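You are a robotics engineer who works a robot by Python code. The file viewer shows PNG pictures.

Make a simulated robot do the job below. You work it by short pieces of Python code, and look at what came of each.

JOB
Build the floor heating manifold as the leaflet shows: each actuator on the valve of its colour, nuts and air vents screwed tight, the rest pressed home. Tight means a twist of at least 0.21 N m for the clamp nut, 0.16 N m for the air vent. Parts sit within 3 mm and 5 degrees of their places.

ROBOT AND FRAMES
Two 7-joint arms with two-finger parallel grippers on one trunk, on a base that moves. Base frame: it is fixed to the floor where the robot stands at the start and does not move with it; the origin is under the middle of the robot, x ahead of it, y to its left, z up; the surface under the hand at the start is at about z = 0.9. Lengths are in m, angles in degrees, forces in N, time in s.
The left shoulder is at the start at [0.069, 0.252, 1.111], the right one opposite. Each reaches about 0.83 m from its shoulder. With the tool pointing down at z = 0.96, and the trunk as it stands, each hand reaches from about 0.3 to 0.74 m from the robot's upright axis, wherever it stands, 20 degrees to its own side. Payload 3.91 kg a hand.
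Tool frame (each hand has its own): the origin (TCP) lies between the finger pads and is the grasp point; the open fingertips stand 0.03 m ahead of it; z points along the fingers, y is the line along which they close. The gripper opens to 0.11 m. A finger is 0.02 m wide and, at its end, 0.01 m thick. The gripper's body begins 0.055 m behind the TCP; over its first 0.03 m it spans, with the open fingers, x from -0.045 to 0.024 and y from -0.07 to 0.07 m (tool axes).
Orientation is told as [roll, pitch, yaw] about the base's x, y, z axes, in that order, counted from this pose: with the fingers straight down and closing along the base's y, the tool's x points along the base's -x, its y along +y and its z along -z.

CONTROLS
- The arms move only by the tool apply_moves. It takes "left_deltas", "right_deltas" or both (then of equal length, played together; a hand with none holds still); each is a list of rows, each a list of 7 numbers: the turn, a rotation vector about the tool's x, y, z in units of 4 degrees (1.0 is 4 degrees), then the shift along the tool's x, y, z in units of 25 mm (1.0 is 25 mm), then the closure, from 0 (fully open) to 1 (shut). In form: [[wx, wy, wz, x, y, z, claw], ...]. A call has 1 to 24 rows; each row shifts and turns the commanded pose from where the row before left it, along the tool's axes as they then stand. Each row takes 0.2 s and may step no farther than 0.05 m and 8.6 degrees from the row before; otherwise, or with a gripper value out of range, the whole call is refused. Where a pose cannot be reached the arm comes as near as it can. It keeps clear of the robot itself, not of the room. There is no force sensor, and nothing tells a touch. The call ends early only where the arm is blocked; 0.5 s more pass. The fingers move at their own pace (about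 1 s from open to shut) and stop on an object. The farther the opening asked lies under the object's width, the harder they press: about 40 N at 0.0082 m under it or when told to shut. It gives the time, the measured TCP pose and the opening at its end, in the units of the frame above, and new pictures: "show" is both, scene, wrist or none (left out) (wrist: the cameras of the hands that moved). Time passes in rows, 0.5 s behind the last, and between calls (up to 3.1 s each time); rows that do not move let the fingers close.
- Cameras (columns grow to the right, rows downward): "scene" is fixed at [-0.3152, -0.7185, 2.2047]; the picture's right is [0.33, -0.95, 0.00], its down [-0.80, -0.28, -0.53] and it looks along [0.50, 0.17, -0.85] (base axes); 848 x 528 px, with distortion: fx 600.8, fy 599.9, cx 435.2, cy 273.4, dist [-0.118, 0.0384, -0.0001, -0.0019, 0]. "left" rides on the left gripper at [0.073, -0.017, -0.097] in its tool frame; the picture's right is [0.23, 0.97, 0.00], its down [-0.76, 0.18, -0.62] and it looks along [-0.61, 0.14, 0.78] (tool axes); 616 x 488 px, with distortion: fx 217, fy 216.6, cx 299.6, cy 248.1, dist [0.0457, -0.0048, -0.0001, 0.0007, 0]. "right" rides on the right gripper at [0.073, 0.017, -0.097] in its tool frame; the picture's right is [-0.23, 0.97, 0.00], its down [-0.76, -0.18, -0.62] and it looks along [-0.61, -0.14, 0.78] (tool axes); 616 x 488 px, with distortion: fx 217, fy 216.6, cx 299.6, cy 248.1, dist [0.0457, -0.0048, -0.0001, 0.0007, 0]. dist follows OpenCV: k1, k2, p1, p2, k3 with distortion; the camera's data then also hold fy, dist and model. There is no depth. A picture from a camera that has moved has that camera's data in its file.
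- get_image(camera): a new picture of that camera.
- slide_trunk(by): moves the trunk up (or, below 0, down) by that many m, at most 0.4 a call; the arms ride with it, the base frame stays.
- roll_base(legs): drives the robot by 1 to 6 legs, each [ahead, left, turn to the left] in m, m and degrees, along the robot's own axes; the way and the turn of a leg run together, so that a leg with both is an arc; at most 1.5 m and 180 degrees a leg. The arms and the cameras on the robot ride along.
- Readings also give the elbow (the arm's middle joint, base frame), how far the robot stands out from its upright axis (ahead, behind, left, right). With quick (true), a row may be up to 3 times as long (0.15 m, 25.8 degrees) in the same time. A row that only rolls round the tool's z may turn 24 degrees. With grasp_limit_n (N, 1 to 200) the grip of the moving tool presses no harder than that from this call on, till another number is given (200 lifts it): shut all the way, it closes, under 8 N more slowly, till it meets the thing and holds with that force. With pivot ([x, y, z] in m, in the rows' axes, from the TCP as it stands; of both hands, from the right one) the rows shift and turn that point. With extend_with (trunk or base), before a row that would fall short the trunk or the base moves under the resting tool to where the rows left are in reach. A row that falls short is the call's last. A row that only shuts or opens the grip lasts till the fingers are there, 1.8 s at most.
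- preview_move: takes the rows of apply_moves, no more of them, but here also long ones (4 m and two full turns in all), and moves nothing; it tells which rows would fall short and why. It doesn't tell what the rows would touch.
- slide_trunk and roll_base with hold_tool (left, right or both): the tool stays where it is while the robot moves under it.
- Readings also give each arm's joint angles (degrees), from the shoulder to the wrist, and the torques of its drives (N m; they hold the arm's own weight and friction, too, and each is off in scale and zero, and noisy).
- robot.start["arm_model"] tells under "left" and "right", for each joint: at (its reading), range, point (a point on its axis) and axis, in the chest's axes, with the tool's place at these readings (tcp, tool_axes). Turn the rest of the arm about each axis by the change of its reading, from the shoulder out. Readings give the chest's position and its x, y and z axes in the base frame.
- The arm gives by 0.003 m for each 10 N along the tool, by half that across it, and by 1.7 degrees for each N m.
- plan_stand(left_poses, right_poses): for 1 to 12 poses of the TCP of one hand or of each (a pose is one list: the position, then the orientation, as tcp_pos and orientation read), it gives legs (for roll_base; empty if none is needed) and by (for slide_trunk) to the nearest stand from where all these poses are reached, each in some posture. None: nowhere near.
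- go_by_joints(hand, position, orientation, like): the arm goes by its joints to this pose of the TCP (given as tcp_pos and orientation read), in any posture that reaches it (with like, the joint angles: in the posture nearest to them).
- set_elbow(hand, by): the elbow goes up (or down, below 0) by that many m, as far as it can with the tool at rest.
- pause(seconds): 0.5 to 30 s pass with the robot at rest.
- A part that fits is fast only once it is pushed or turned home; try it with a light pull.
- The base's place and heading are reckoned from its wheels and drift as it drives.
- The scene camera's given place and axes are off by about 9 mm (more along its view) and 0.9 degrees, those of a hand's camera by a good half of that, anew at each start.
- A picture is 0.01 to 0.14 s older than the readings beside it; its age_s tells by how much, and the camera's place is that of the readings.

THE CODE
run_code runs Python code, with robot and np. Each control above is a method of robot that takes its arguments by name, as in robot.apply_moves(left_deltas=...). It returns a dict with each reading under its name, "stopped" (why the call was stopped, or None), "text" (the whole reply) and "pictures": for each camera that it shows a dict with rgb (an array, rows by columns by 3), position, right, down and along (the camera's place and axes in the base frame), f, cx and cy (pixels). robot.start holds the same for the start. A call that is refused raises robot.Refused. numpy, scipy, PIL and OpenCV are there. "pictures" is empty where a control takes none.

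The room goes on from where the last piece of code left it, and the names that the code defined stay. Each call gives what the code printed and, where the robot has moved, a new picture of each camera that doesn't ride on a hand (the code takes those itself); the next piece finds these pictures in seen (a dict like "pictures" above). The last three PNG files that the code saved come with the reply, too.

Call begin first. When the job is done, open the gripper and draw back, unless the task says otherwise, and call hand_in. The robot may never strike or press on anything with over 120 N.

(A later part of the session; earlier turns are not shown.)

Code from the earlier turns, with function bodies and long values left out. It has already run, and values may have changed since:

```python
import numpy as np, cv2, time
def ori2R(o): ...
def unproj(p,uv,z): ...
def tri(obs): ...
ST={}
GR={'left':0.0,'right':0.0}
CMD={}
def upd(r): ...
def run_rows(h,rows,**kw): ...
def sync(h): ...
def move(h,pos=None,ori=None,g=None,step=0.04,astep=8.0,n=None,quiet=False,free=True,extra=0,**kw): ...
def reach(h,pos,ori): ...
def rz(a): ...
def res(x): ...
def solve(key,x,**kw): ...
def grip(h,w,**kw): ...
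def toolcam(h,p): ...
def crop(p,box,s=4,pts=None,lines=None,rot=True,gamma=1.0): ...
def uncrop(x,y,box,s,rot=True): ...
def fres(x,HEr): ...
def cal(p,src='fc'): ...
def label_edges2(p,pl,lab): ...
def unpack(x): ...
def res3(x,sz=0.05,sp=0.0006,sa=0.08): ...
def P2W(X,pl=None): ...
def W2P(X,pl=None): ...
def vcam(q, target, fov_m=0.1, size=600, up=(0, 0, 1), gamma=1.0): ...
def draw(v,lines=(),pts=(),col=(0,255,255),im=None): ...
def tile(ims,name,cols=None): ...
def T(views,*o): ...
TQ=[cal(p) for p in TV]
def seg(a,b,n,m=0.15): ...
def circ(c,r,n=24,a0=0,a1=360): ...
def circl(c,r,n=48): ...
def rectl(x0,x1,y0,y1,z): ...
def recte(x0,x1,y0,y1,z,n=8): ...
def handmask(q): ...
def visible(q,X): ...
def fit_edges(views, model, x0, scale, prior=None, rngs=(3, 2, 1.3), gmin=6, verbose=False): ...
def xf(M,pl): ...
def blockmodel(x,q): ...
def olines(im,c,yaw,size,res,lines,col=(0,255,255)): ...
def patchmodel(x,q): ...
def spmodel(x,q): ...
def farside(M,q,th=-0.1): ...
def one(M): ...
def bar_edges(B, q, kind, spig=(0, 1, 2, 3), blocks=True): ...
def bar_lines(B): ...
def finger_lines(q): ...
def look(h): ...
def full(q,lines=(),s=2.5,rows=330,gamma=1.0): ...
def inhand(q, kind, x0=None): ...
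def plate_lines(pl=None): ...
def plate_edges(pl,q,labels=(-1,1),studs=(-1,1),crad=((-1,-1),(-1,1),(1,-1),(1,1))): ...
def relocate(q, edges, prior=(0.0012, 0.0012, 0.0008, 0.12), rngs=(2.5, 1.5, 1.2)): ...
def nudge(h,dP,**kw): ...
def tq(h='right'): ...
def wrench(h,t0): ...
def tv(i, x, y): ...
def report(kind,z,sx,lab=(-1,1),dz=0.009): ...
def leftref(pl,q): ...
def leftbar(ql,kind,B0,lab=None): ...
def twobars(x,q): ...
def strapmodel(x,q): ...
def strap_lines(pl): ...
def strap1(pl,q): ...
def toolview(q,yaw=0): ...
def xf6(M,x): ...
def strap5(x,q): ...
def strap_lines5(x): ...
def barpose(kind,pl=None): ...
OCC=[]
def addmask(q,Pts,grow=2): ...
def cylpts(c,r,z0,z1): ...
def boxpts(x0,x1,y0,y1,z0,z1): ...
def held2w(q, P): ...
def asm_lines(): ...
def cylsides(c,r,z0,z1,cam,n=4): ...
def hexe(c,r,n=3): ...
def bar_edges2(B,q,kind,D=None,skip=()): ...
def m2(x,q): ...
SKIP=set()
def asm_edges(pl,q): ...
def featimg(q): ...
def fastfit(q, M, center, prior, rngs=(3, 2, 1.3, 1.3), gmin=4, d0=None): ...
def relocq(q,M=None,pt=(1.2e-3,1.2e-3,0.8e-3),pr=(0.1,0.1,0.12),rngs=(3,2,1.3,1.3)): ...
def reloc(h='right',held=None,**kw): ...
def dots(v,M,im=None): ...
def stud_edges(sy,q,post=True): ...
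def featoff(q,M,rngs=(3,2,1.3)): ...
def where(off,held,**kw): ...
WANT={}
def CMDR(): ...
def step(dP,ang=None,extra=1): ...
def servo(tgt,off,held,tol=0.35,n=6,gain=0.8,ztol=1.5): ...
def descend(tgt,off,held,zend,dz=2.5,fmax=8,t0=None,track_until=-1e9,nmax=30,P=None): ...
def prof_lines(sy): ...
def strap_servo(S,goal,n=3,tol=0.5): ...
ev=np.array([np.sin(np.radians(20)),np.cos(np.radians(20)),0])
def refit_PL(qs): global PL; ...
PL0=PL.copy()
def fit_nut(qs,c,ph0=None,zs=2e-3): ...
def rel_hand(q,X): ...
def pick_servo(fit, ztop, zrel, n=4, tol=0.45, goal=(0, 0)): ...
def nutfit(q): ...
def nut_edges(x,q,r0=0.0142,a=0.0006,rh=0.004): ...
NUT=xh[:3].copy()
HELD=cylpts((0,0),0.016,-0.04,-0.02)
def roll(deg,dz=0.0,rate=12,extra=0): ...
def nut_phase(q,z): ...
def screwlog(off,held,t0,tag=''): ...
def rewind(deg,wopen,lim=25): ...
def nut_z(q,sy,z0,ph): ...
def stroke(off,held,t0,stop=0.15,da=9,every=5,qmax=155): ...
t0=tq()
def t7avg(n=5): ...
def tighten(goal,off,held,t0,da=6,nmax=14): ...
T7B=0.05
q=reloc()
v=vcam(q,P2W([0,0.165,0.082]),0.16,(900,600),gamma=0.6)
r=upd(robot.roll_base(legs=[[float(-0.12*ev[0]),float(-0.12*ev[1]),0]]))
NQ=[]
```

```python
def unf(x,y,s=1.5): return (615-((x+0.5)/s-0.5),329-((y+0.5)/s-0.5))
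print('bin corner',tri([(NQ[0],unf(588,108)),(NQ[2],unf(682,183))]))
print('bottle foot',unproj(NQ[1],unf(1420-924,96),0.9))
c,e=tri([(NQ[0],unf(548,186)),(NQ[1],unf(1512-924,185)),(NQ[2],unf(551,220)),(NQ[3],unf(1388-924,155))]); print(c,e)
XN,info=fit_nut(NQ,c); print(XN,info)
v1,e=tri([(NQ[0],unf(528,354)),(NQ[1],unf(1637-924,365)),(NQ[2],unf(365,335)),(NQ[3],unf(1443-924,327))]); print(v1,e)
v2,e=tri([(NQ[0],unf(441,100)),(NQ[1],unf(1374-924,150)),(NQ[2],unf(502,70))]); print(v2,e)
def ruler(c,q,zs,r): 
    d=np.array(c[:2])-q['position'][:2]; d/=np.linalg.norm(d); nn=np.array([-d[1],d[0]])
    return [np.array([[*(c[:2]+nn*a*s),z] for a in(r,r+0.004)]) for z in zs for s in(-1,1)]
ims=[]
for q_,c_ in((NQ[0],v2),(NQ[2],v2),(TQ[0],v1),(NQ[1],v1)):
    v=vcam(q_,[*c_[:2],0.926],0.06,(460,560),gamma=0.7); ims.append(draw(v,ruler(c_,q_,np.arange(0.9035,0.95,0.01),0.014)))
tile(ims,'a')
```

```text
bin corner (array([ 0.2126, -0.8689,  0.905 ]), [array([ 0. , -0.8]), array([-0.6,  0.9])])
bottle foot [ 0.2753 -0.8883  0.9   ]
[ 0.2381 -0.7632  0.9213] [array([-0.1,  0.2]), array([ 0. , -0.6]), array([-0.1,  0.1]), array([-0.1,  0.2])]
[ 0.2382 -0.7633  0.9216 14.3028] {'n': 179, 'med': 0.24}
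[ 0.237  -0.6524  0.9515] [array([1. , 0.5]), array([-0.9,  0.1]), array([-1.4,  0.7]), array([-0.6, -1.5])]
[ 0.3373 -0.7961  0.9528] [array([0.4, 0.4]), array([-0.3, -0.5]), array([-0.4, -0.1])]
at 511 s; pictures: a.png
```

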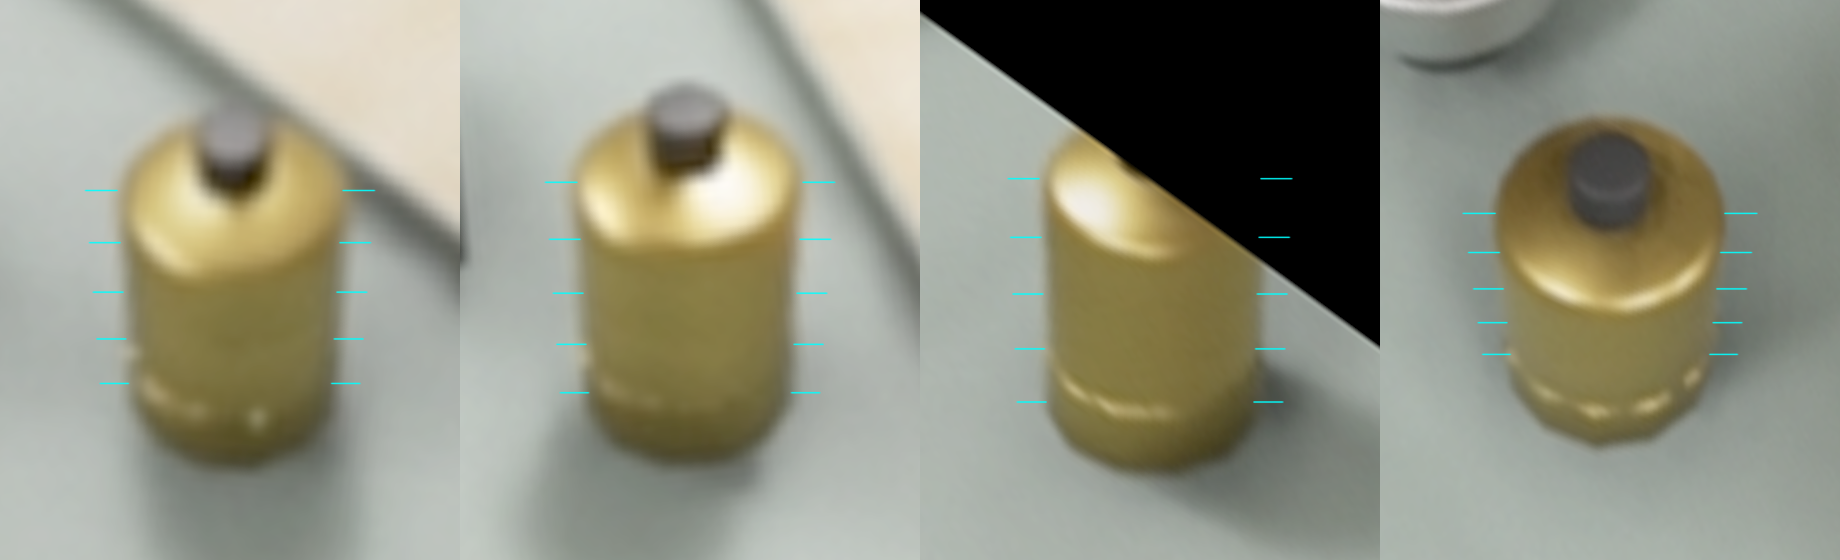

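```python
XN[2]=0.9212
grip('right',0.038)
move('right',[*XN[:2],1.02],[0,0,-98.2],extra=0)
move('right',[*XN[:2],0.985],extra=1,step=0.02)
pick_servo(nutfit,XN[2],36,n=3); t0=tq()
q,X,r=pick_servo(nutfit,XN[2],20,n=5); print(wrench('right',t0))
print(grip('right',0,grasp_limit_n=25))
move('right',CMD['right'][0]+[0,0,0.08],step=0.015,extra=1)
q=look('right'); t=toolview(q,0)
xh,info=fit_edges([t],nut_edges,[0,0,r[2]/1000,22.5],[1e-3]*3+[1],prior=[2e-3,2e-3,2e-4,10],rngs=(3,2,1.2)); print(xh,info)
v=vcam(t,xh[:3],0.06,(600,600),gamma=0.5); im1=dots(v,nut_edges(xh,t))
NUT=xh[:3].copy()
move('right',[0.34,-0.58,1.08],[0,0,-20])
move('right',[0.42,-0.3,1.08],[0,0,20])
qs=[]
for pP,yw in (([0,-0.12,0.17],-25),([0,-0.04,0.17],65),([0,-0.10,0.16],155)):
    move('right',P2W(pP),[0,0,yw],extra=3); q=look('right'); addmask(q,held2w(q,HELD)); qs.append(q)
PL=PL0.copy(); refit_PL(qs)
tile([full(qs[-1],asm_lines(),2)[:600],im1],'a')
```

```text
right tgt [ 0.2382 -0.7633  1.02  ] [  0.    0.  -98.2] err [-2.   2.2  1.6] [ 0.1 -0.1 -0. ] w 0.0379 q [109 106 -86  75  90 -93  68]
right tgt [ 0.2382 -0.7633  0.985 ] [  0.    0.  -98.2] err [0.9 2.5 0.2] [0.1 0.  0. ] w 0.0379 q [107 106 -91  75  92 -86  68]
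 part in hand frame [  1.8  -0.7 -64.3] [ 0.2382 -0.7636  0.9213 16.4323] 44 0.1
 part in hand frame [ -2.4  -0.5 -35.2] [ 0.2383 -0.7629  0.9213 16.27  ] 44 0.1
 part in hand frame [ -0.4  -0.2 -35.9] [ 0.238  -0.7624  0.9212 16.5441] 44 0.07
 part in hand frame [ -0.4  -0.2 -35.9] [ 0.238  -0.7624  0.9213 16.65  ] 44 0.08
 part in hand frame [  0.2   0.6 -20.2] [ 0.2383 -0.7628  0.9212 16.5884] 42 0.08
 part in hand frame [  0.   -0.3 -19.2] [ 0.2385 -0.7627  0.9215 16.1246] 41 0.18
[-1.18  1.42  0.8  -0.31 -0.2   0.01]
0.0272
right tgt [ 0.2379 -0.7622  1.0213] [  0.    0.  -98.2] err [-0.9 -0.7  0.4] [-0.  -0.1 -0. ] w 0.0272 q [113 106 -88  75  88 -94  68]
[ 0.0002  0.0001 -0.0192 23.9682] {'n': 26, 'med': 0.15}
right tgt [ 0.34 -0.58  1.08] [  0.   0. -20.] err [ 0.5 -0.5 -1.8] [0.1 0.2 0.1] w 0.0272 q [ 111   97  -77  103   93 -103   27]
right tgt [ 0.42 -0.3   1.08] [ 0.  0. 20.] err [-2.9 -1.7 -1.1] [-0.1 -0.   0. ] w 0.0272 q [ 112   63  -78  119   97 -102   36]
right tgt [ 0.4104 -0.0999  1.0743] [  0.   0. -25.] err [-1.7 -1.9  0.6] [0.1 0.2 0. ] w 0.0272 q [115  32 -82 114  98 -97 109]
right tgt [ 0.4447 -0.0276  1.0743] [ 0.  0. 65.] err [-1.3  1.5 -0.8] [ 0.1 -0.4 -0.2] w 0.0272 q [113  18 -81 100  94 -99  18]
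right tgt [ 0.419  -0.0818  1.0643] [  0.   0. 155.] err [ 1.  -0.7 -0.5] [ 0.1  0.  -0.1] w 0.0272 q [ 110   28  -78  111   94 -101  -71]
[-0.3  0.7 -0.7] [-0.01  0.    0.08] 256 0.36
[-0.6  0.7 -0.1] [ 0.   -0.01  0.09] 152 0.36
[-0.7  1.  -0.5] [ 0.   -0.01  0.07] 262 0.41
PL [  0.4617   0.0104   0.9043 -25.2593]
at 534 s; pictures: scene, a.png
```

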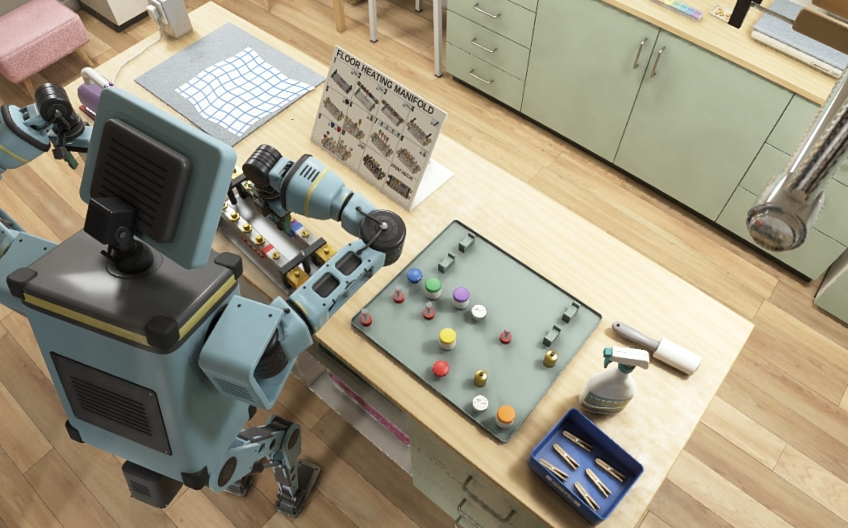

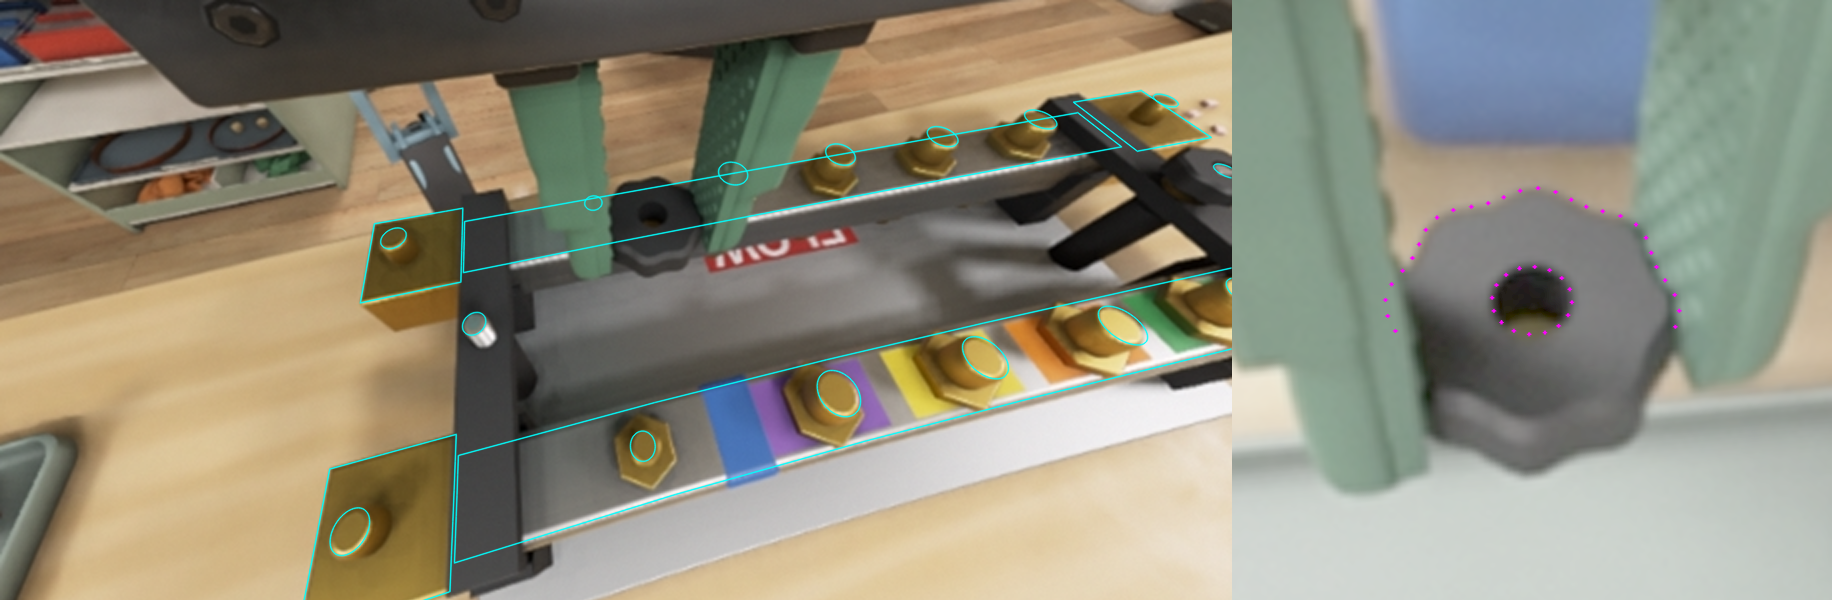

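```python
YS=240
move('right',P2W([0,-0.165,0.15]),[0,0,YS],extra=2)
WANT['R']=ori2R([0,0,YS])
q=reloc(held=HELD); print(featoff(q,stud_edges(-1,q,post=False)))
tg=[-0.2,-165.0,109]
q,P=servo(tg,NUT,HELD,tol=0.45,n=5)
q,P,F,t0=descend(tg,NUT,HELD,zend=88,dz=1.8,fmax=5,P=P)
v=vcam(q,P2W([0,-0.165,P[2]/1000-0.008]),0.06,(600,600),gamma=0.5)
tile([v['rgb']],'a')
```

```text
right tgt [ 0.3913 -0.1389  1.0543] [   0.    0. -120.] err [-1.   1.1  0.5] [-0.3 -0.1  0. ] w 0.0272 q [ 108   38  -76  122   94 -102 -156]
(array([-0.32,  0.17, -0.  ]), {'n': 17, 'med': 0.23, 'sd': array([0.3 , 0.33, 0.  ])})
 servo [  -0.5 -164.   131.3] ang [-0.14 -0.13  0.01] [0.  0.4 0.7] 77 0.36
 servo [   1.6 -164.8  116.1] ang [-0.14 -0.16 -0.12] [0.5 0.5 0.9] 69 0.36
 servo [  -1.3 -165.9  109.1] ang [-0.08 -0.11 -0.24] [-0.2  0.8  0.6] 67 0.23
 servo [  -0.7 -165.   108.9] ang [-0.17 -0.12 -0.22] [0.  0.7 0.8] 69 0.27
 servo [   0.7 -164.8  108.6] ang [-0.15 -0.16 -0.11] [0.3 0.1 0.7] 66 0.32
 down [  -0.8 -165.6  108.1] cmdz 107.3 F [-0.7 -0.2 -0. ] ang [-0.22 -0.16 -0.17] 68 0.4
 down [  -0.7 -165.8  106.6] cmdz 105.5 F [0.1 0.4 0.4] ang [-0.15 -0.16 -0.23] 69 0.26
 down [  -0.5 -164.5  104.4] cmdz 103.7 F [-0.9  1.5  1.3] ang [-0.17 -0.12 -0.32] 69 0.21
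 down [   0.1 -165.1  103.3] cmdz 101.9 F [-0.7 -0.1  0.6] ang [-0.12 -0.1  -0.26] 66 0.23
 down [   0.2 -165.1  101.6] cmdz 100.1 F [-0.7  0.1  0.1] ang [-0.17 -0.07 -0.25] 69 0.29
 down [   0.1 -165.1   99.9] cmdz 98.3 F [-1.  -0.6  0. ] ang [-0.18 -0.07 -0.27] 69 0.23
 down [  -0.6 -165.7   98. ] cmdz 96.5 F [-1.3 -0.8 -0. ] ang [-0.14 -0.1  -0.25] 67 0.27
 down [  -0.7 -164.9   96.6] cmdz 94.7 F [-0.8 -1.4  0.5] ang [-0.1  -0.1  -0.23] 68 0.31
 down [  -0.3 -165.2   94.6] cmdz 92.9 F [0.2 3.1 0.2] ang [-0.15  0.02 -0.28] 67 0.26
 down [  -0.3 -165.1   94.5] cmdz 91.1 F [ 1.   3.3 -3.3] ang [-0.21  0.02 -0.26] 67 0.26
 down [  -0.4 -165.1   94.5] cmdz 89.3 F [-0.9  1.1 -8. ] ang [-0.13 -0.12 -0.28] 66 0.27
at 547 s; pictures: scene, a.png
```

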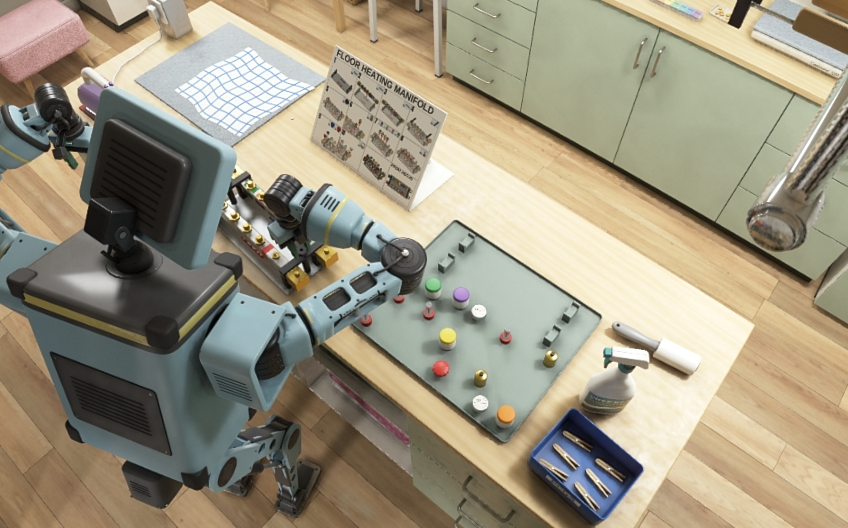

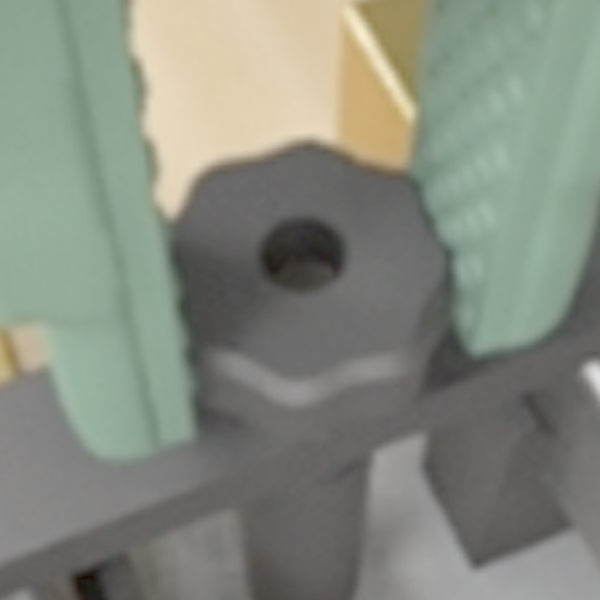

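```python
def stroke(off,held,t0,goal,da=15,every=7,qmax=150,total=315):
    tot=0; log=[]; done=False
    while tot<total-1e-6:
        d=da if (not log or max(log[-2:])<12) else 9
        d=min(d,total-tot); roll(d); tot+=d; log.append(int(round((tq()[6]-T7B)*100)))
        if len(log)%every==0: screwlog(off,held,t0,tot)
        if len(log)>=3 and np.mean(log[-3:])>=goal*100 or log[-1]>goal*100+12: done=True; break
    print(log); return tot,done
def screw(off,held,t0,tg,ztop,goal,wopen,lim=25,nst=7,pitch=1.25,first=True):
    for k in range(nst):
        if not(first and k==0):
            grip('right',wopen); roll(-315,rate=22.5,extra=1); q,P,a=where(off,held)
            step([tg[0]-P[0],tg[1]-P[1],ztop-P[2]],extra=2); q,P,a=where(off,held); t0=tq()
            print('regrip',P.round(1),grip('right',0,grasp_limit_n=lim)); step([0,0,-1.3])
        tot,done=stroke(off,held,t0,goal,every=21); ztop-=pitch*tot/315
        if done: print('TIGHT after',k,tot); screwlog(off,held,t0,'end'); return True,ztop,t0
        if k==0 and first:
            q,P,a=where(off,held); dz=P[2]-(W2P(CMD['right'][0])[2]+off[2])*1000
            step([0,0,dz+2.5]); screwlog(off,held,t0,'pull'); step([0,0,-2.5])
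    return False,ztop,t0
step([0,0,1]); T7B=0.05
ok,zt,t0=screw(NUT,HELD,t0,tg,94.3,0.32,0.038,nst=6)
```

```text
315 q7 158.2 P [  -0.5 -164.8   92.2] cmdz 90.3 F [ 0.8  2.2 -4.2] t7 0.08 ang [ 0.1  -0.09  0.26] w 0.0272 [0.  0.4 0.8] 74
[1, -1, 3, -1, -1, 3, 2, 1, 2, 0, 2, -1, 2, -4, 1, 0, 0, -6, 3, 0, 1]
pull q7 158.4 P [  -0.4 -165.    92.6] cmdz 94.7 F [-0.4  0.6  6.2] t7 0.07 ang [ 0.11 -0.01  0.19] w 0.0272 [ 0.1  0.1 -0.4] 78
regrip [  -0.9 -164.9   91.6] 0.0271
315 q7 158.3 P [  -0.5 -164.5   89.5] cmdz 90.4 F [ 3.5 -2.9  2. ] t7 0.03 ang [-0.21  0.23 -0.19] w 0.0272 [ 0.1  0.5 -0.3] 78
[2, 4, 0, -1, 2, 1, 1, 0, -2, 1, -4, 0, -2, 1, 3, -1, -4, 2, -3, 1, -1]
regrip [   0.5 -166.2   92.1] 0.0271
315 q7 158.2 P [   0.  -165.4   90.1] cmdz 90.6 F [2.9 1.9 4.3] t7 -0.02 ang [-0.15 -0.09 -0.04] w 0.0271 [ 0.3  0.2 -0. ] 73
[1, -1, -4, -9, -2, 2, -4, 3, 3, 1, 2, -1, -2, 1, 1, 0, -1, -1, -2, 5, -1]
regrip [  -0.3 -165.6   90.4] 0.0271
315 q7 158.4 P [  -0.3 -165.1   88.6] cmdz 88.3 F [-1.5 -1.3 -3.2] t7 0.08 ang [ 0.01 -0.16 -0.16] w 0.0271 [ 0.  -0.   0.2] 76
[2, 0, 1, -1, 3, -1, 1, 1, 2, -2, -2, -3, -3, 0, 1, 0, 2, -2, -3, 0, 3]
regrip [  -0.6 -165.1   89.2] 0.0267
261 q7 103.7 P [  -0.7 -164.9   88.6] cmdz 87.1 F [ 0.4  2.3 -2.5] t7 0.39 ang [-0.05 -0.1   0.55] w 0.0272 [0.3 0.6 0.8] 173
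[-4, 0, -2, 2, 1, -2, 0, 1, 4, 10, 7, 15, 14, 13, 20, 19, 23, 26, 28, 32, 38]
TIGHT after 4 261
end q7 103.7 P [  -0.7 -164.9   88.6] cmdz 87.1 F [ 0.4  2.3 -2.5] t7 0.39 ang [-0.05 -0.1   0.55] w 0.0272 [0.3 0.6 0.8] 173
at 649 s; pictures: scene
```

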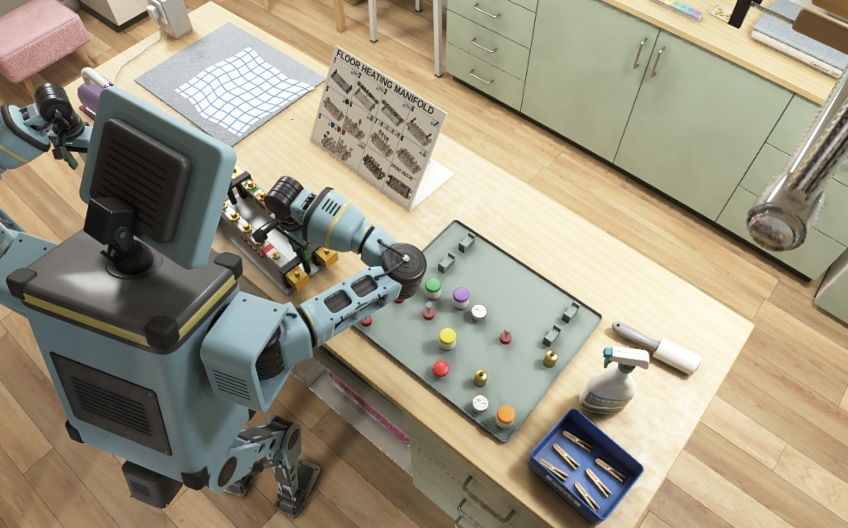

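```python
roll(-0.4); grip('right',0.038)
move('right',CMD['right'][0]+[0,0,0.05],step=0.02)
OCC.append(cylpts((0,-0.165),0.016,0.072,0.089))
GR['right']=0.0
AQ2=[]
for pP,yw in [([0,-0.1,0.14],-25),([0.0,-0.12,0.14],65),([0,-0.1,0.14],155),([0,0.03,0.15],155),([0.02,0.05,0.15],65),([0,0.07,0.15],-25)]:
    move('right',P2W(pP),[0,0,yw],extra=3,quiet=True); AQ2.append(reloc())
def bar_offsets(qs):
    for k in('ret','flow'):
        o=[]
        for q in qs:
            B=barpose(k); d,info=fastfit(q,bar_edges2(B,q,k,skip=SKIP),B[:3],[1e-3,1e-3,3e-4,1e-5,1e-5,0.005]); o.append(np.r_[d[:3]@rz(PL[3])*1000,np.degrees(d[5])])
        print(k,np.mean(o,0).round(2),np.std(o,0).round(2))
bar_offsets(AQ2); print([q['shift'] for q in AQ2])
def ventport(x,q):
    out=[]; cam=W2P(q['position'])
    for c in (x[:2],x[2:4]):
        out+=[farside(circ((*c,x[4]),x[5]-0.0003,16),dict(position=cam),0.0),one(cylsides(c,x[5],0.069,x[4]-0.001,cam))]
    return xf(np.vstack(out),PL)
xv,info=fit_edges(AQ2[:3],ventport,[0.0477,-0.1141,-0.0482,-0.1145,0.077,0.0045],[1e-3]*6,rngs=(2.5,1.5,1.2)); print(xv*1000,info)
ims=[]
for q in AQ2[:3]:
    v=vcam(q,P2W([-0.048,-0.114,0.07]),0.05,(500,500),gamma=0.8); ims.append(dots(v,ventport(xv,q)))
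tile(ims,'a')
```

```text
right tgt [ 0.3894 -0.1388  1.0606] [ -0.   -0.  -20.6] err [ 0.5 -0.2 -0.1] [-0.1  0.  -0. ] w 0.0381 q [ 108   38  -76  122   95 -102  105]
ret [-0.1   0.02  0.04 -0.  ] [0.09 0.03 0.07 0.06]
flow [ 0.18 -0.08 -0.01 -0.12] [0.14 0.12 0.07 0.12]
[array([0.3, 0.2, 0.5]), array([0.5, 0.8, 0.1]), array([ 0.1,  0.3, -0.3]), array([-0.4,  0.2,  0.7]), array([-0.3,  0.8,  0.6]), array([-0.2,  0.3,  0.2])]
[  48.3619 -113.2201  -47.8461 -113.1787   77.8635    4.7146] {'n': 98, 'med': 0.29}
at 666 s; pictures: scene, a.png
```

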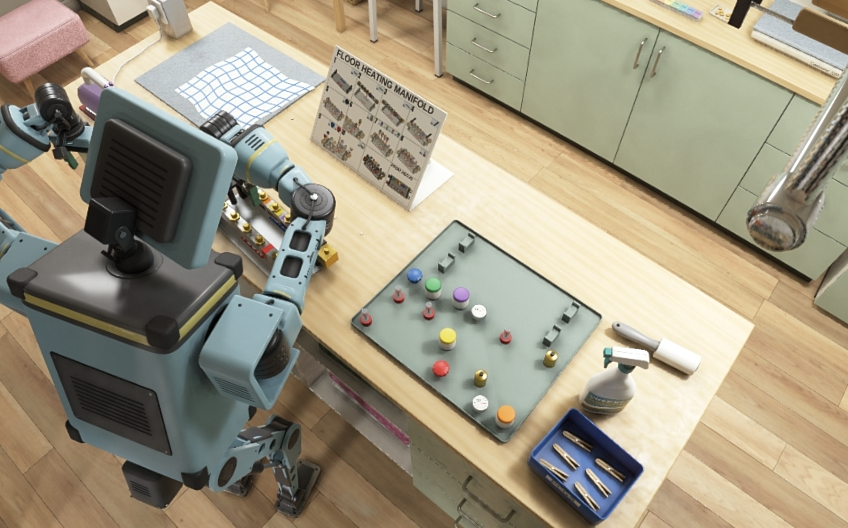

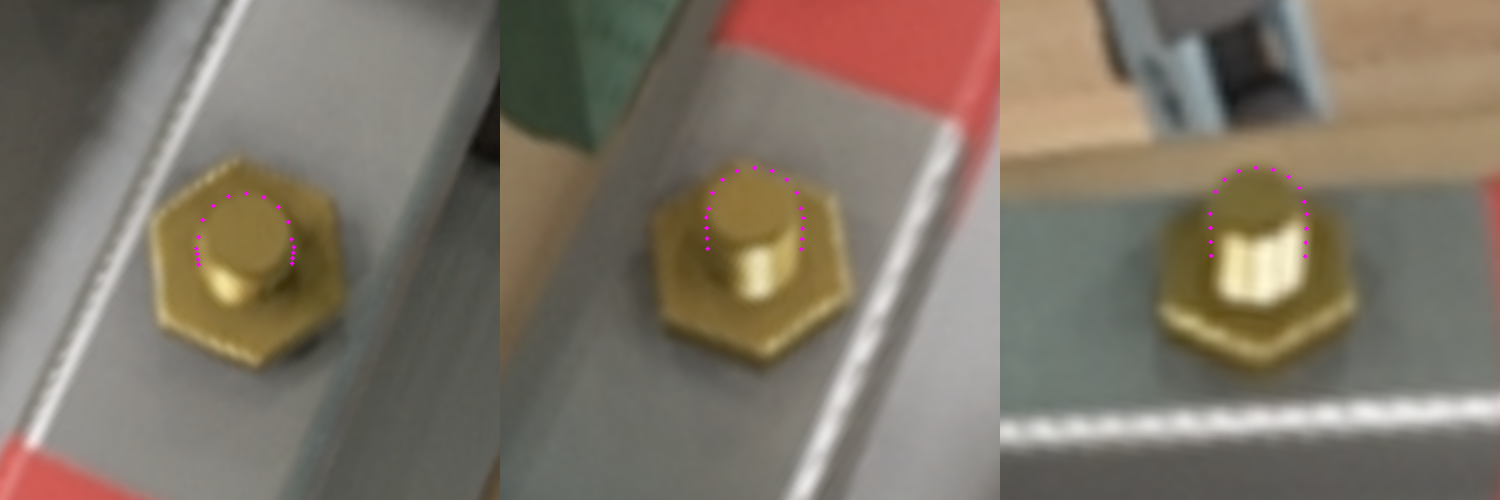

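```python
VENTY=-0.113
def arc(c,r,z,q,side,n=24,th=0.25):
    M=circ((c[0],c[1],z),r,n); d=np.array(c[:2])-q['position'][:2]; d=d/np.linalg.norm(d); nrm=np.c_[M[:,4],-M[:,3]]
    return np.c_[M,(side*(nrm@d)>th) if side else np.ones(n)]
def sides(c,r,z0,z1,q,n=6):
    M=cylsides(c,r,z0,z1,q['position'],n); return np.c_[M,np.full(len(M),np.hypot(*(np.array(c[:2])-q['position'][:2]))>2.2*r)]
VD=[0.0047,-0.0065,0.014,-0.0115,0.0142,-0.049]
def vent_edges(x,q,D=None):
    rc,zc,rb,zs,rn,zb=VD if D is None else D; z=x[2]
    return np.vstack([arc(x,rc,z-0.0004,q,1,16,0),arc(x,rc,z+zc,q,-1,16,0.1),sides(x,rb,z-0.036,z-0.014,q,8),arc(x,rb-0.0003,z+zs,q,1,32,0.1)*[1,1,1,1,1,1,1],arc(x,rn,z+zb,q,-1,32,0.3)])
move('right',[0.42,-0.3,1.08],[0,0,0])
move('right',[0.3,-0.6,1.07],[0,0,30])
VQ=[]
for d,o in (([0,0,0],70),([0.02,0.0,0],0),([0,0,0],-60)):
    move('right',np.r_[v1[:2],1.03]+d,[0,0,o],extra=3,quiet=True); VQ.append(look('right'))
x,info=fit_edges(VQ+NQ,lambda x,q:np.r_[vent_edges(x[:3],q,x[6:]),vent_edges(x[3:6],q,x[6:])],np.r_[v1[:2],0.9525,v2[:2],0.9525,VD],[1e-3]*12,rngs=(3,2,1.3)); print(x[:6],x[6:]*1000,info)
VD=list(x[6:]); V1,V2=x[:3].copy(),x[3:6].copy()
ims=[]
for q in VQ:
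    v=vcam(q,V1-[0,0,0.025],0.065,(500,500),gamma=0.8); ims.append(dots(v,vent_edges(V1,q)))
tile(ims,'a')
```

```text
right tgt [ 0.42 -0.3   1.08] [0. 0. 0.] err [-1.5 -2.6 -3.8] [ 0.1  0.1 -0. ] w 0.1099 q [ 111   63  -76  118   97 -102   56]
right tgt [ 0.3  -0.6   1.07] [ 0.  0. 30.] err [ 0.3  1.3 -2.7] [-0.2 -0.1 -0.1] w 0.1099 q [ 109  104  -77  106   94 -101  -27]
[ 0.2363 -0.6526  0.9545  0.3375 -0.7968  0.9551] [  4.7041  -9.0167  14.0684 -11.8507  14.4786 -52.4113] {'n': 601, 'med': 0.42}
at 678 s; pictures: scene, a.png
```

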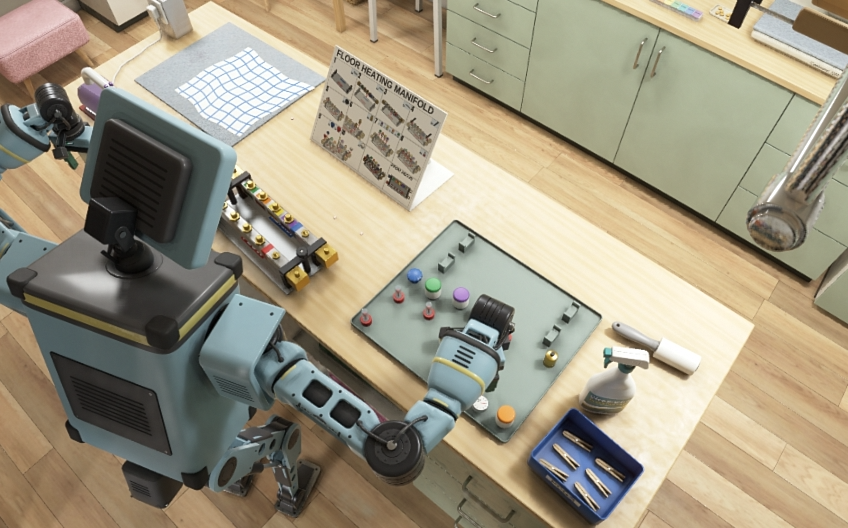

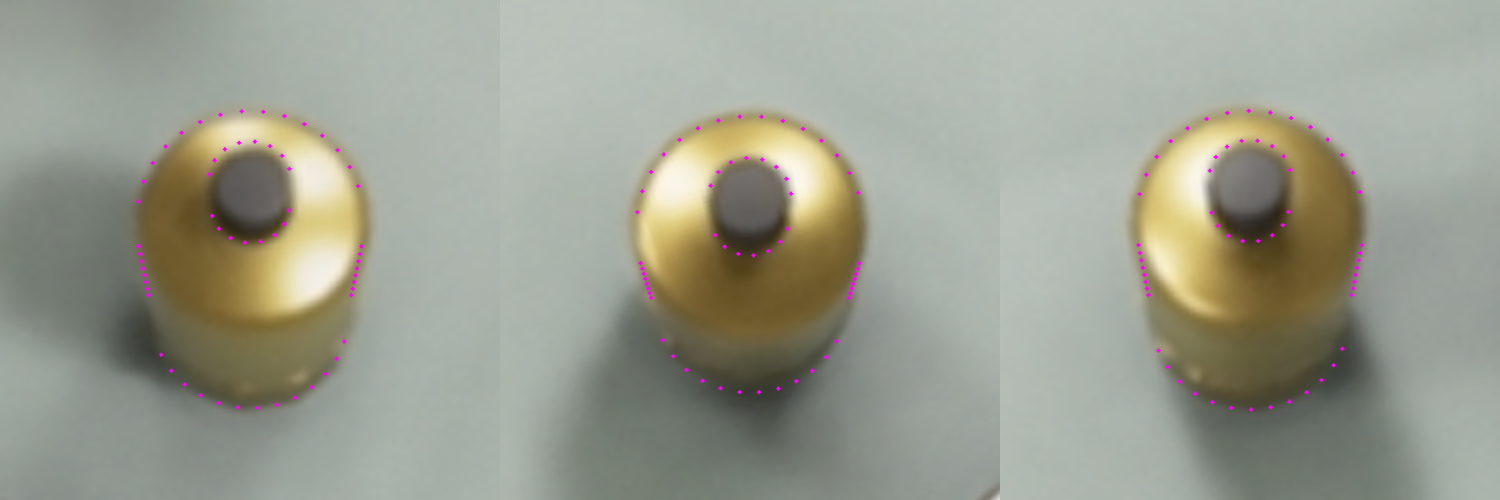

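```python
def roundfit(edges,X0,zs=1e-4):
    def f(q): return fit_edges([q],edges,X0,[1e-3]*3,prior=[4e-3,4e-3,zs],rngs=(4,2.5,1.5))
    return f
def inhand_round(edges,z,name=None,fov=0.075,dz=0.02):
    q=look('right'); t=toolview(q,0)
    x,info=fit_edges([t],edges,[0,0,z],[1e-3]*3,prior=[2e-3,2e-3,2e-4],rngs=(3,2,1.3))
    def e5(x,q):
        M=edges(x[:3],q); dzz=M[:,2]-x[2]; M[:,0]+=dzz*np.radians(x[3]); return M
    y,info2=fit_edges([t],e5,np.r_[x,0],[1e-3]*3+[0.5],prior=[2e-3,2e-3,2e-4,3],rngs=(2.5,1.3))
    print('in hand',(x*1000).round(2),info,'with tilt',(y[:3]*1000).round(2),round(y[3],2),info2)
    v=vcam(t,x-[0,0,dz],fov,(600,600),gamma=0.7)
    return x,dots(v,edges(x,t))
grip('right',0.045)
move('right',[*V1[:2],1.01],[0,0,70],extra=1)
f=roundfit(vent_edges,V1)
pick_servo(f,V1[2],15,n=2); t0=tq()
q,X,r=pick_servo(f,V1[2],-6,n=5); print(wrench('right',t0))
print(grip('right',0,grasp_limit_n=30))
move('right',CMD['right'][0]+[0,0,0.09],step=0.015,extra=1)
VENT,im1=inhand_round(vent_edges,r[2]/1000)
HELD=cylpts((0,0),0.0155,VENT[2]-0.052,VENT[2])
move('right',[0.34,-0.55,1.08],[0,0,100])
move('right',[0.42,-0.3,1.08],[0,0,140])
YS=235
move('right',P2W([0.048,-0.113,0.165]),[0,0,YS],extra=2)
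WANT['R']=ori2R([0,0,YS])
q=reloc(held=HELD); print(q['shift'],q['info'])
tile([full(q,asm_lines(),2)[:600],im1],'a')
```

```text
right tgt [ 0.2363 -0.6526  1.01  ] [ 0.  0. 70.] err [1.7 0.1 0. ] [0.  0.1 0.2] w 0.0458 q [107 114 -86 104  92 -90 -80]
 part in hand frame [ -0.3   0.8 -55.4] [ 0.2361 -0.6526  0.9545] 56 0.43
 part in hand frame [ -0.8  -1.1 -15. ] [ 0.2367 -0.6535  0.9545] 57 0.27
 part in hand frame [ -0.8  -1.2 -15. ] [ 0.2367 -0.6535  0.9545] 57 0.25
 part in hand frame [0.3 0.6 7.3] [ 0.2369 -0.6529  0.9561] 59 0.29
 part in hand frame [-0.2 -0.3  5.6] [ 0.2366 -0.6527  0.9546] 59 0.42
[-1.33  0.87 -0.28 -0.18 -0.25 -0.07]
0.0276
right tgt [ 0.2359 -0.6532  1.0396] [ 0.  0. 70.] err [ 0.7  0.6 -0. ] [-0. -0. -0.] w 0.0276 q [107 114 -81 104  93 -95 -80]
in hand [ 0.01 -0.22  5.48] {'n': 35, 'med': 0.35} with tilt [ 0.01 -0.22  5.4 ] -0.06 {'n': 35, 'med': 0.33}
right tgt [ 0.34 -0.55  1.08] [  0.   0. 100.] err [ 0.1 -0.3  0.7] [-0.2  0.1  0.1] w 0.0276 q [ 108   96  -73  108   95 -103  -87]
right tgt [ 0.42 -0.3   1.08] [  0.   0. 140.] err [-0.7 -1.1  0.1] [-0.2  0.1 -0.2] w 0.0276 q [ 111   62  -76  118   97 -103  -84]
right tgt [ 0.4569 -0.1123  1.0693] [   0.    0. -125.] err [ 2.1 -2.2  1.5] [ 0.1  0.1 -0.1] w 0.0276 q [ 110   30  -77  105   93 -102 -160]
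[-0.2  0.7  0.2] {'n': 133, 'med': 0.26, 'sd': array([0.27, 0.2 , 0.32])}
at 696 s; pictures: scene, a.png
```

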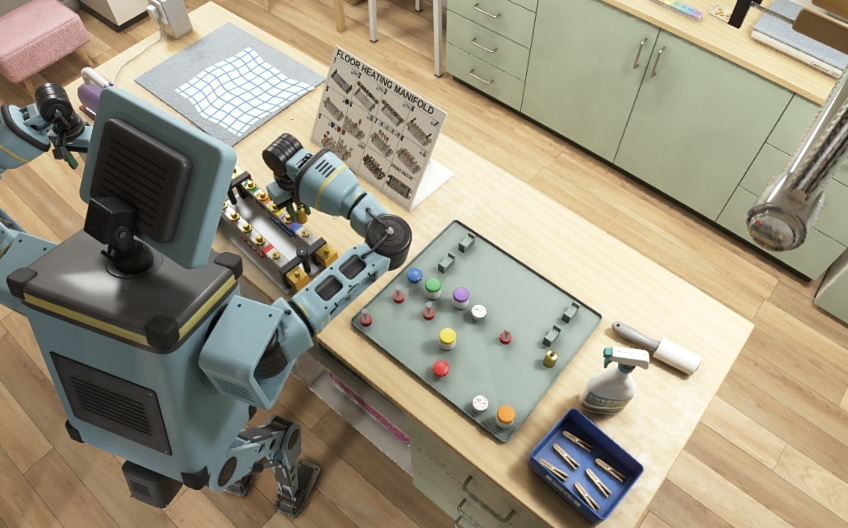

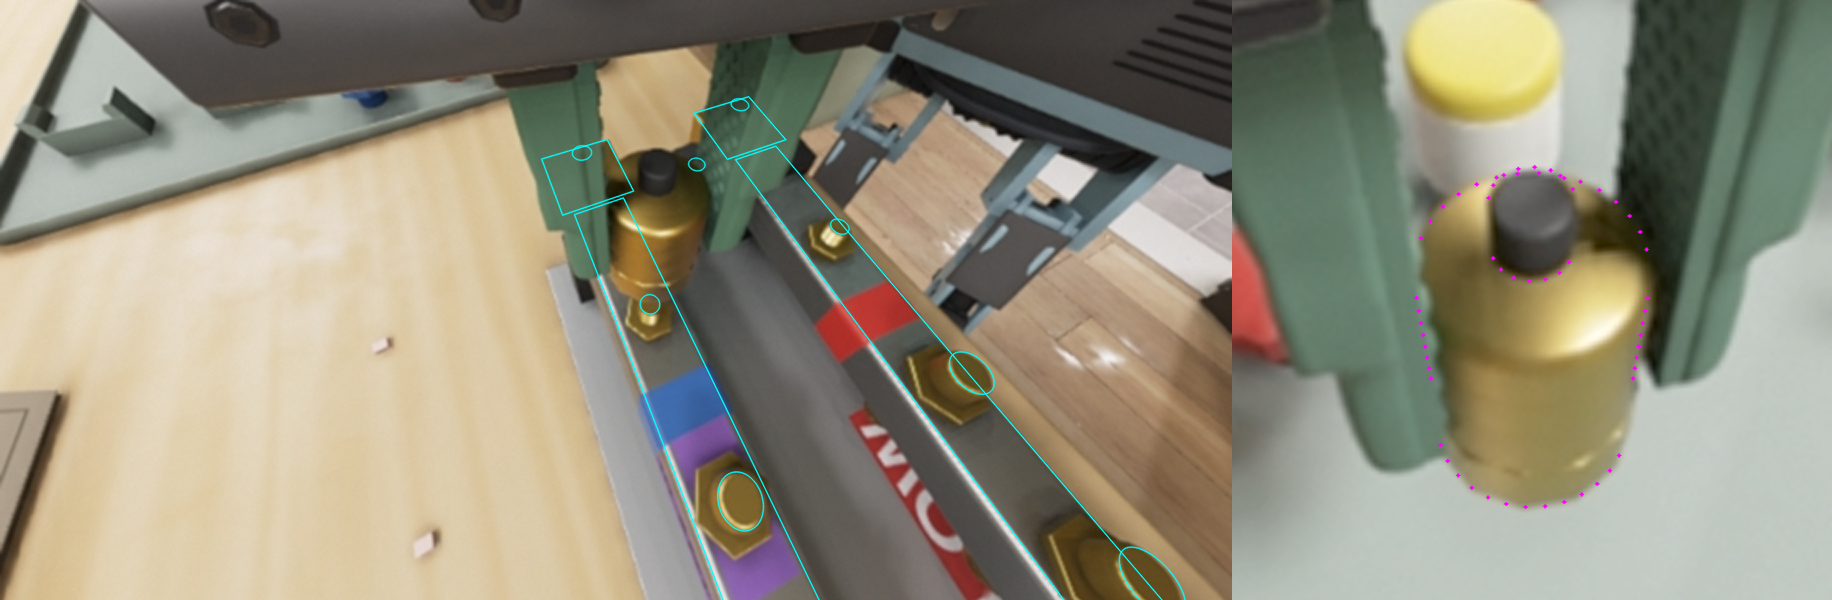

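```python
FOOT=VENT-[0,0,0.051]
tg=[48.0,-113.1,83]
move('right',P2W([0.048,-0.113,0.083+0.051-VENT[2]+0.004]),step=0.02,extra=1,quiet=True)
q,P=servo(tg,FOOT,HELD,tol=0.45,n=5)
q,P,F,t0=descend(tg,FOOT,HELD,zend=64,dz=1.6,fmax=5,P=P)
v=vcam(q,P2W([0.048,-0.113,0.085]),0.08,(600,600),gamma=0.7)
tile([v['rgb']],'a')
```

```text
servo [  48.6 -112.6   88.2] ang [-0.04  0.04 -0.19] [ 0.1 -0.   0.2] 116 0.29
 servo [  48.4 -113.1   82.6] ang [-0.   -0.02 -0.19] [-0.5  0.6  0.5] 111 0.28
 down [  47.9 -112.3   81. ] cmdz 80.4 F [-0.2 -0.5  0.7] ang [-0.01  0.02 -0.19] 111 0.29
 down [  47.9 -113.6   78.6] cmdz 78.8 F [ 0.1 -2.1  0.6] ang [ 0.02 -0.01 -0.18] 109 0.28
 down [  48.5 -113.1   77.8] cmdz 77.2 F [-0.9 -2.6 -0. ] ang [-0.03 -0.02 -0.19] 109 0.27
 down [  48.2 -112.8   77.7] cmdz 75.6 F [-1.   0.2 -2.1] ang [-0.04 -0.11 -0.21] 109 0.27
 down [  48.2 -112.8   77.5] cmdz 74.0 F [-2.3 -2.7 -6.1] ang [ 0.15 -0.15 -0.19] 113 0.32
at 700 s; pictures: scene, a.png
```

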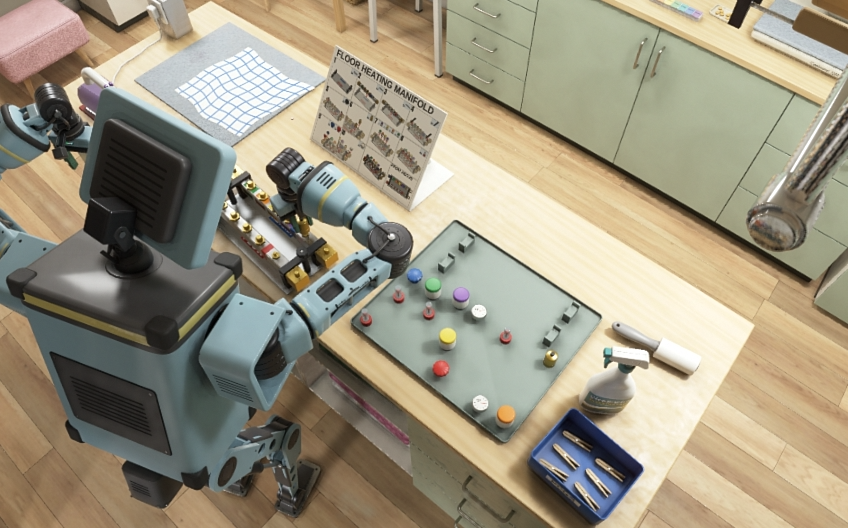

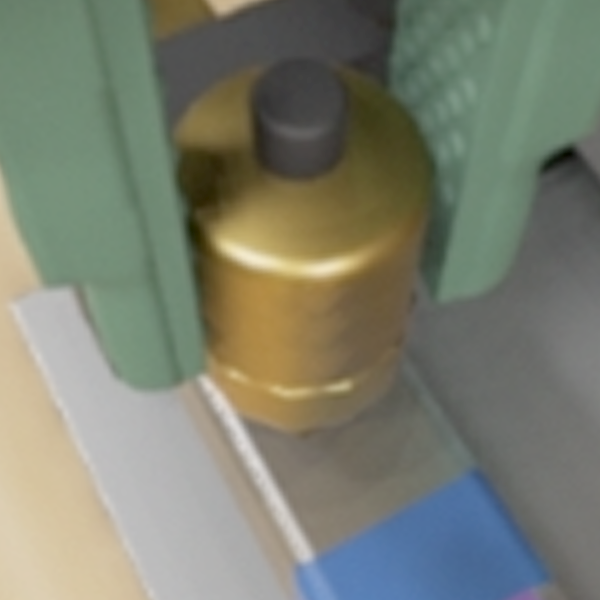

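```python
step([0,0,1.0])
for d in ([1.5,0],[-3,0],[1.5,1.5],[0,-3],[0,1.5]):
    step([*d,0]); q,P,Fp,t7,a=screwlog(FOOT,HELD,t0,str(d))
    if P[2]<76.3: break
```

```text
[1.5, 0] q7 -160.0 P [  47.4 -113.4   74.7] cmdz 75.0 F [ 3.3 -0.9 -0.1] t7 0.01 ang [-0.14  0.13 -0.15] w 0.0276 [-0.7  0.7 -0.4] 109
at 701 s; pictures: scene
```

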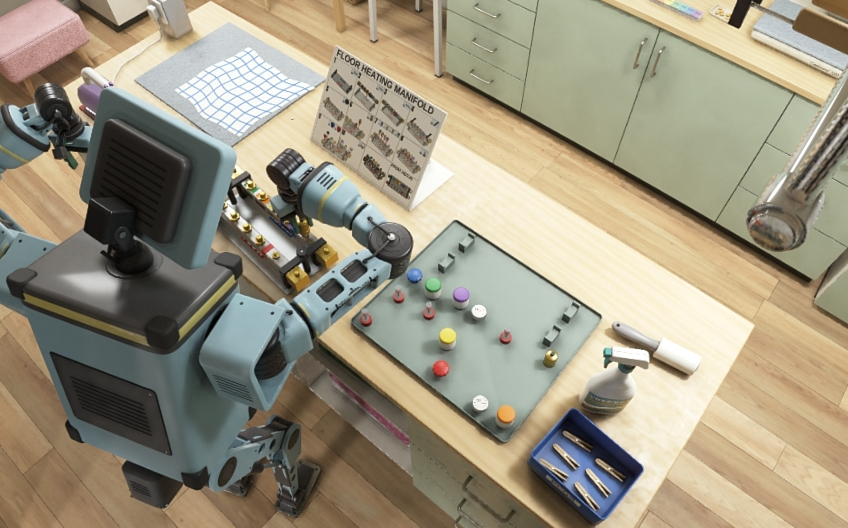

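```python
step([-1.8,-0.2,0]); screwlog(FOOT,HELD,t0,'relax')
q,P,F,t0=descend([47.5,-113.4],FOOT,HELD,zend=64,dz=1.5,fmax=5,t0=t0,track_until=1e9)
```

```text
relax q7 -159.7 P [  47.3 -113.    75.2] cmdz 75.0 F [0.  0.3 0.6] t7 0.04 ang [-0.05 -0.   -0.21] w 0.0276 [-0.6  0.9 -0.2] 114
 down [  47.1 -113.6   73.3] cmdz 73.5 F [-0.8  1.7  0.7] ang [-0.2   0.02 -0.23] 108 0.28
 down [  47.1 -113.6   73.2] cmdz 72.0 F [-0.7 -1.4  0. ] ang [-0.19  0.04 -0.2 ] 113 0.32
 down [  47.  -113.6   73.1] cmdz 70.5 F [ 0.6 -0.3 -5.4] ang [-0.16  0.04 -0.19] 110 0.3
at 703 s; pictures: scene
```

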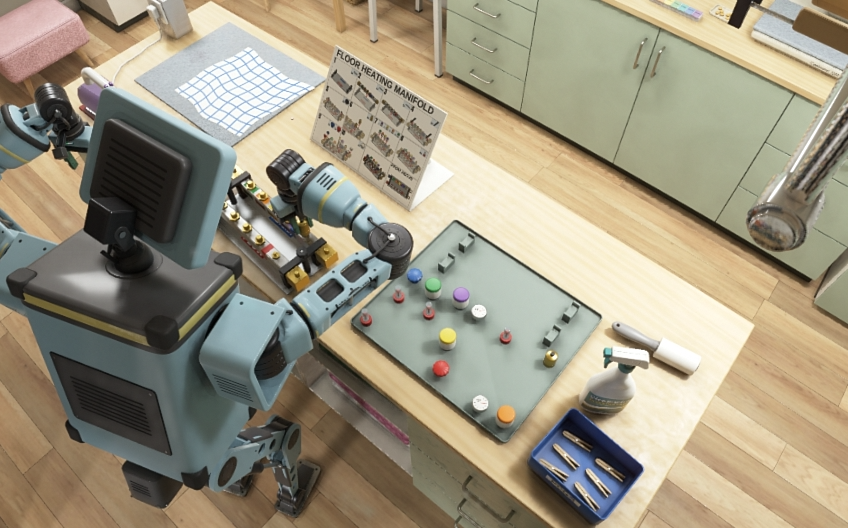

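```python
step([0,0,-0.7])
tot,done=stroke(FOOT,HELD,t0,0.25,every=3)
q,P,a=where(FOOT,HELD); dz=P[2]-(W2P(CMD['right'][0])[2]+FOOT[2])*1000
step([0,0,dz+2.5]); q,P2,Fp,t7,a=screwlog(FOOT,HELD,t0,'pull'); step([0,0,-2.5])
```

```text
45 q7 -115.2 P [  47.3 -113.    72.8] cmdz 69.8 F [-1.9 -3.7 -6. ] t7 0.12 ang [0.01 0.03 0.34] w 0.0276 [-0.1  0.5  0.8] 152
90 q7 -69.9 P [  47.9 -112.9   73.1] cmdz 69.8 F [-0.9  0.6 -6. ] t7 0.09 ang [-0.08 -0.09  0.04] w 0.0276 [0.6 0.5 1.2] 169
135 q7 -25.3 P [  48.1 -112.4   73. ] cmdz 69.8 F [-0.1 -1.3 -7. ] t7 0.11 ang [-0.07  0.04  0.09] w 0.0276 [0.6 0.6 1.5] 51
180 q7 19.9 P [  47.8 -112.5   72.8] cmdz 69.8 F [-3.7 -1.1 -4.1] t7 0.15 ang [-0.08  0.06 -0.13] w 0.0276 [-0.2  0.9  0.6] 80
225 q7 64.9 P [  47.9 -113.5   73.2] cmdz 69.8 F [-0.4 -2.  -7.2] t7 0.09 ang [ 0.08  0.08 -0.24] w 0.0276 [-0.   0.2  1.5] 148
270 q7 110.0 P [  48.6 -113.3   72.5] cmdz 69.8 F [-2.3 -0.5 -4.1] t7 0.11 ang [-0.04 -0.11 -0.13] w 0.0276 [0.6 0.5 0.6] 134
315 q7 154.6 P [  48.3 -113.7   72.4] cmdz 69.8 F [-1.1 -0.6 -4.7] t7 0.1 ang [-0.05 -0.04  0.14] w 0.0276 [ 0.9 -0.3  1.2] 102
[3, -2, 1, -2, 3, -2, 6, 3, 0, 1, 1, 4, 2, -4, -2, 2, 1, 0, 2, 1, -1]
pull q7 154.8 P [  48.3 -113.6   72.7] cmdz 74.9 F [ 0.4 -2.5  6. ] t7 0.03 ang [-0.05 -0.05  0.05] w 0.0276 [ 0.8 -0.3 -0.3] 104
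at 720 s; pictures: scene
```

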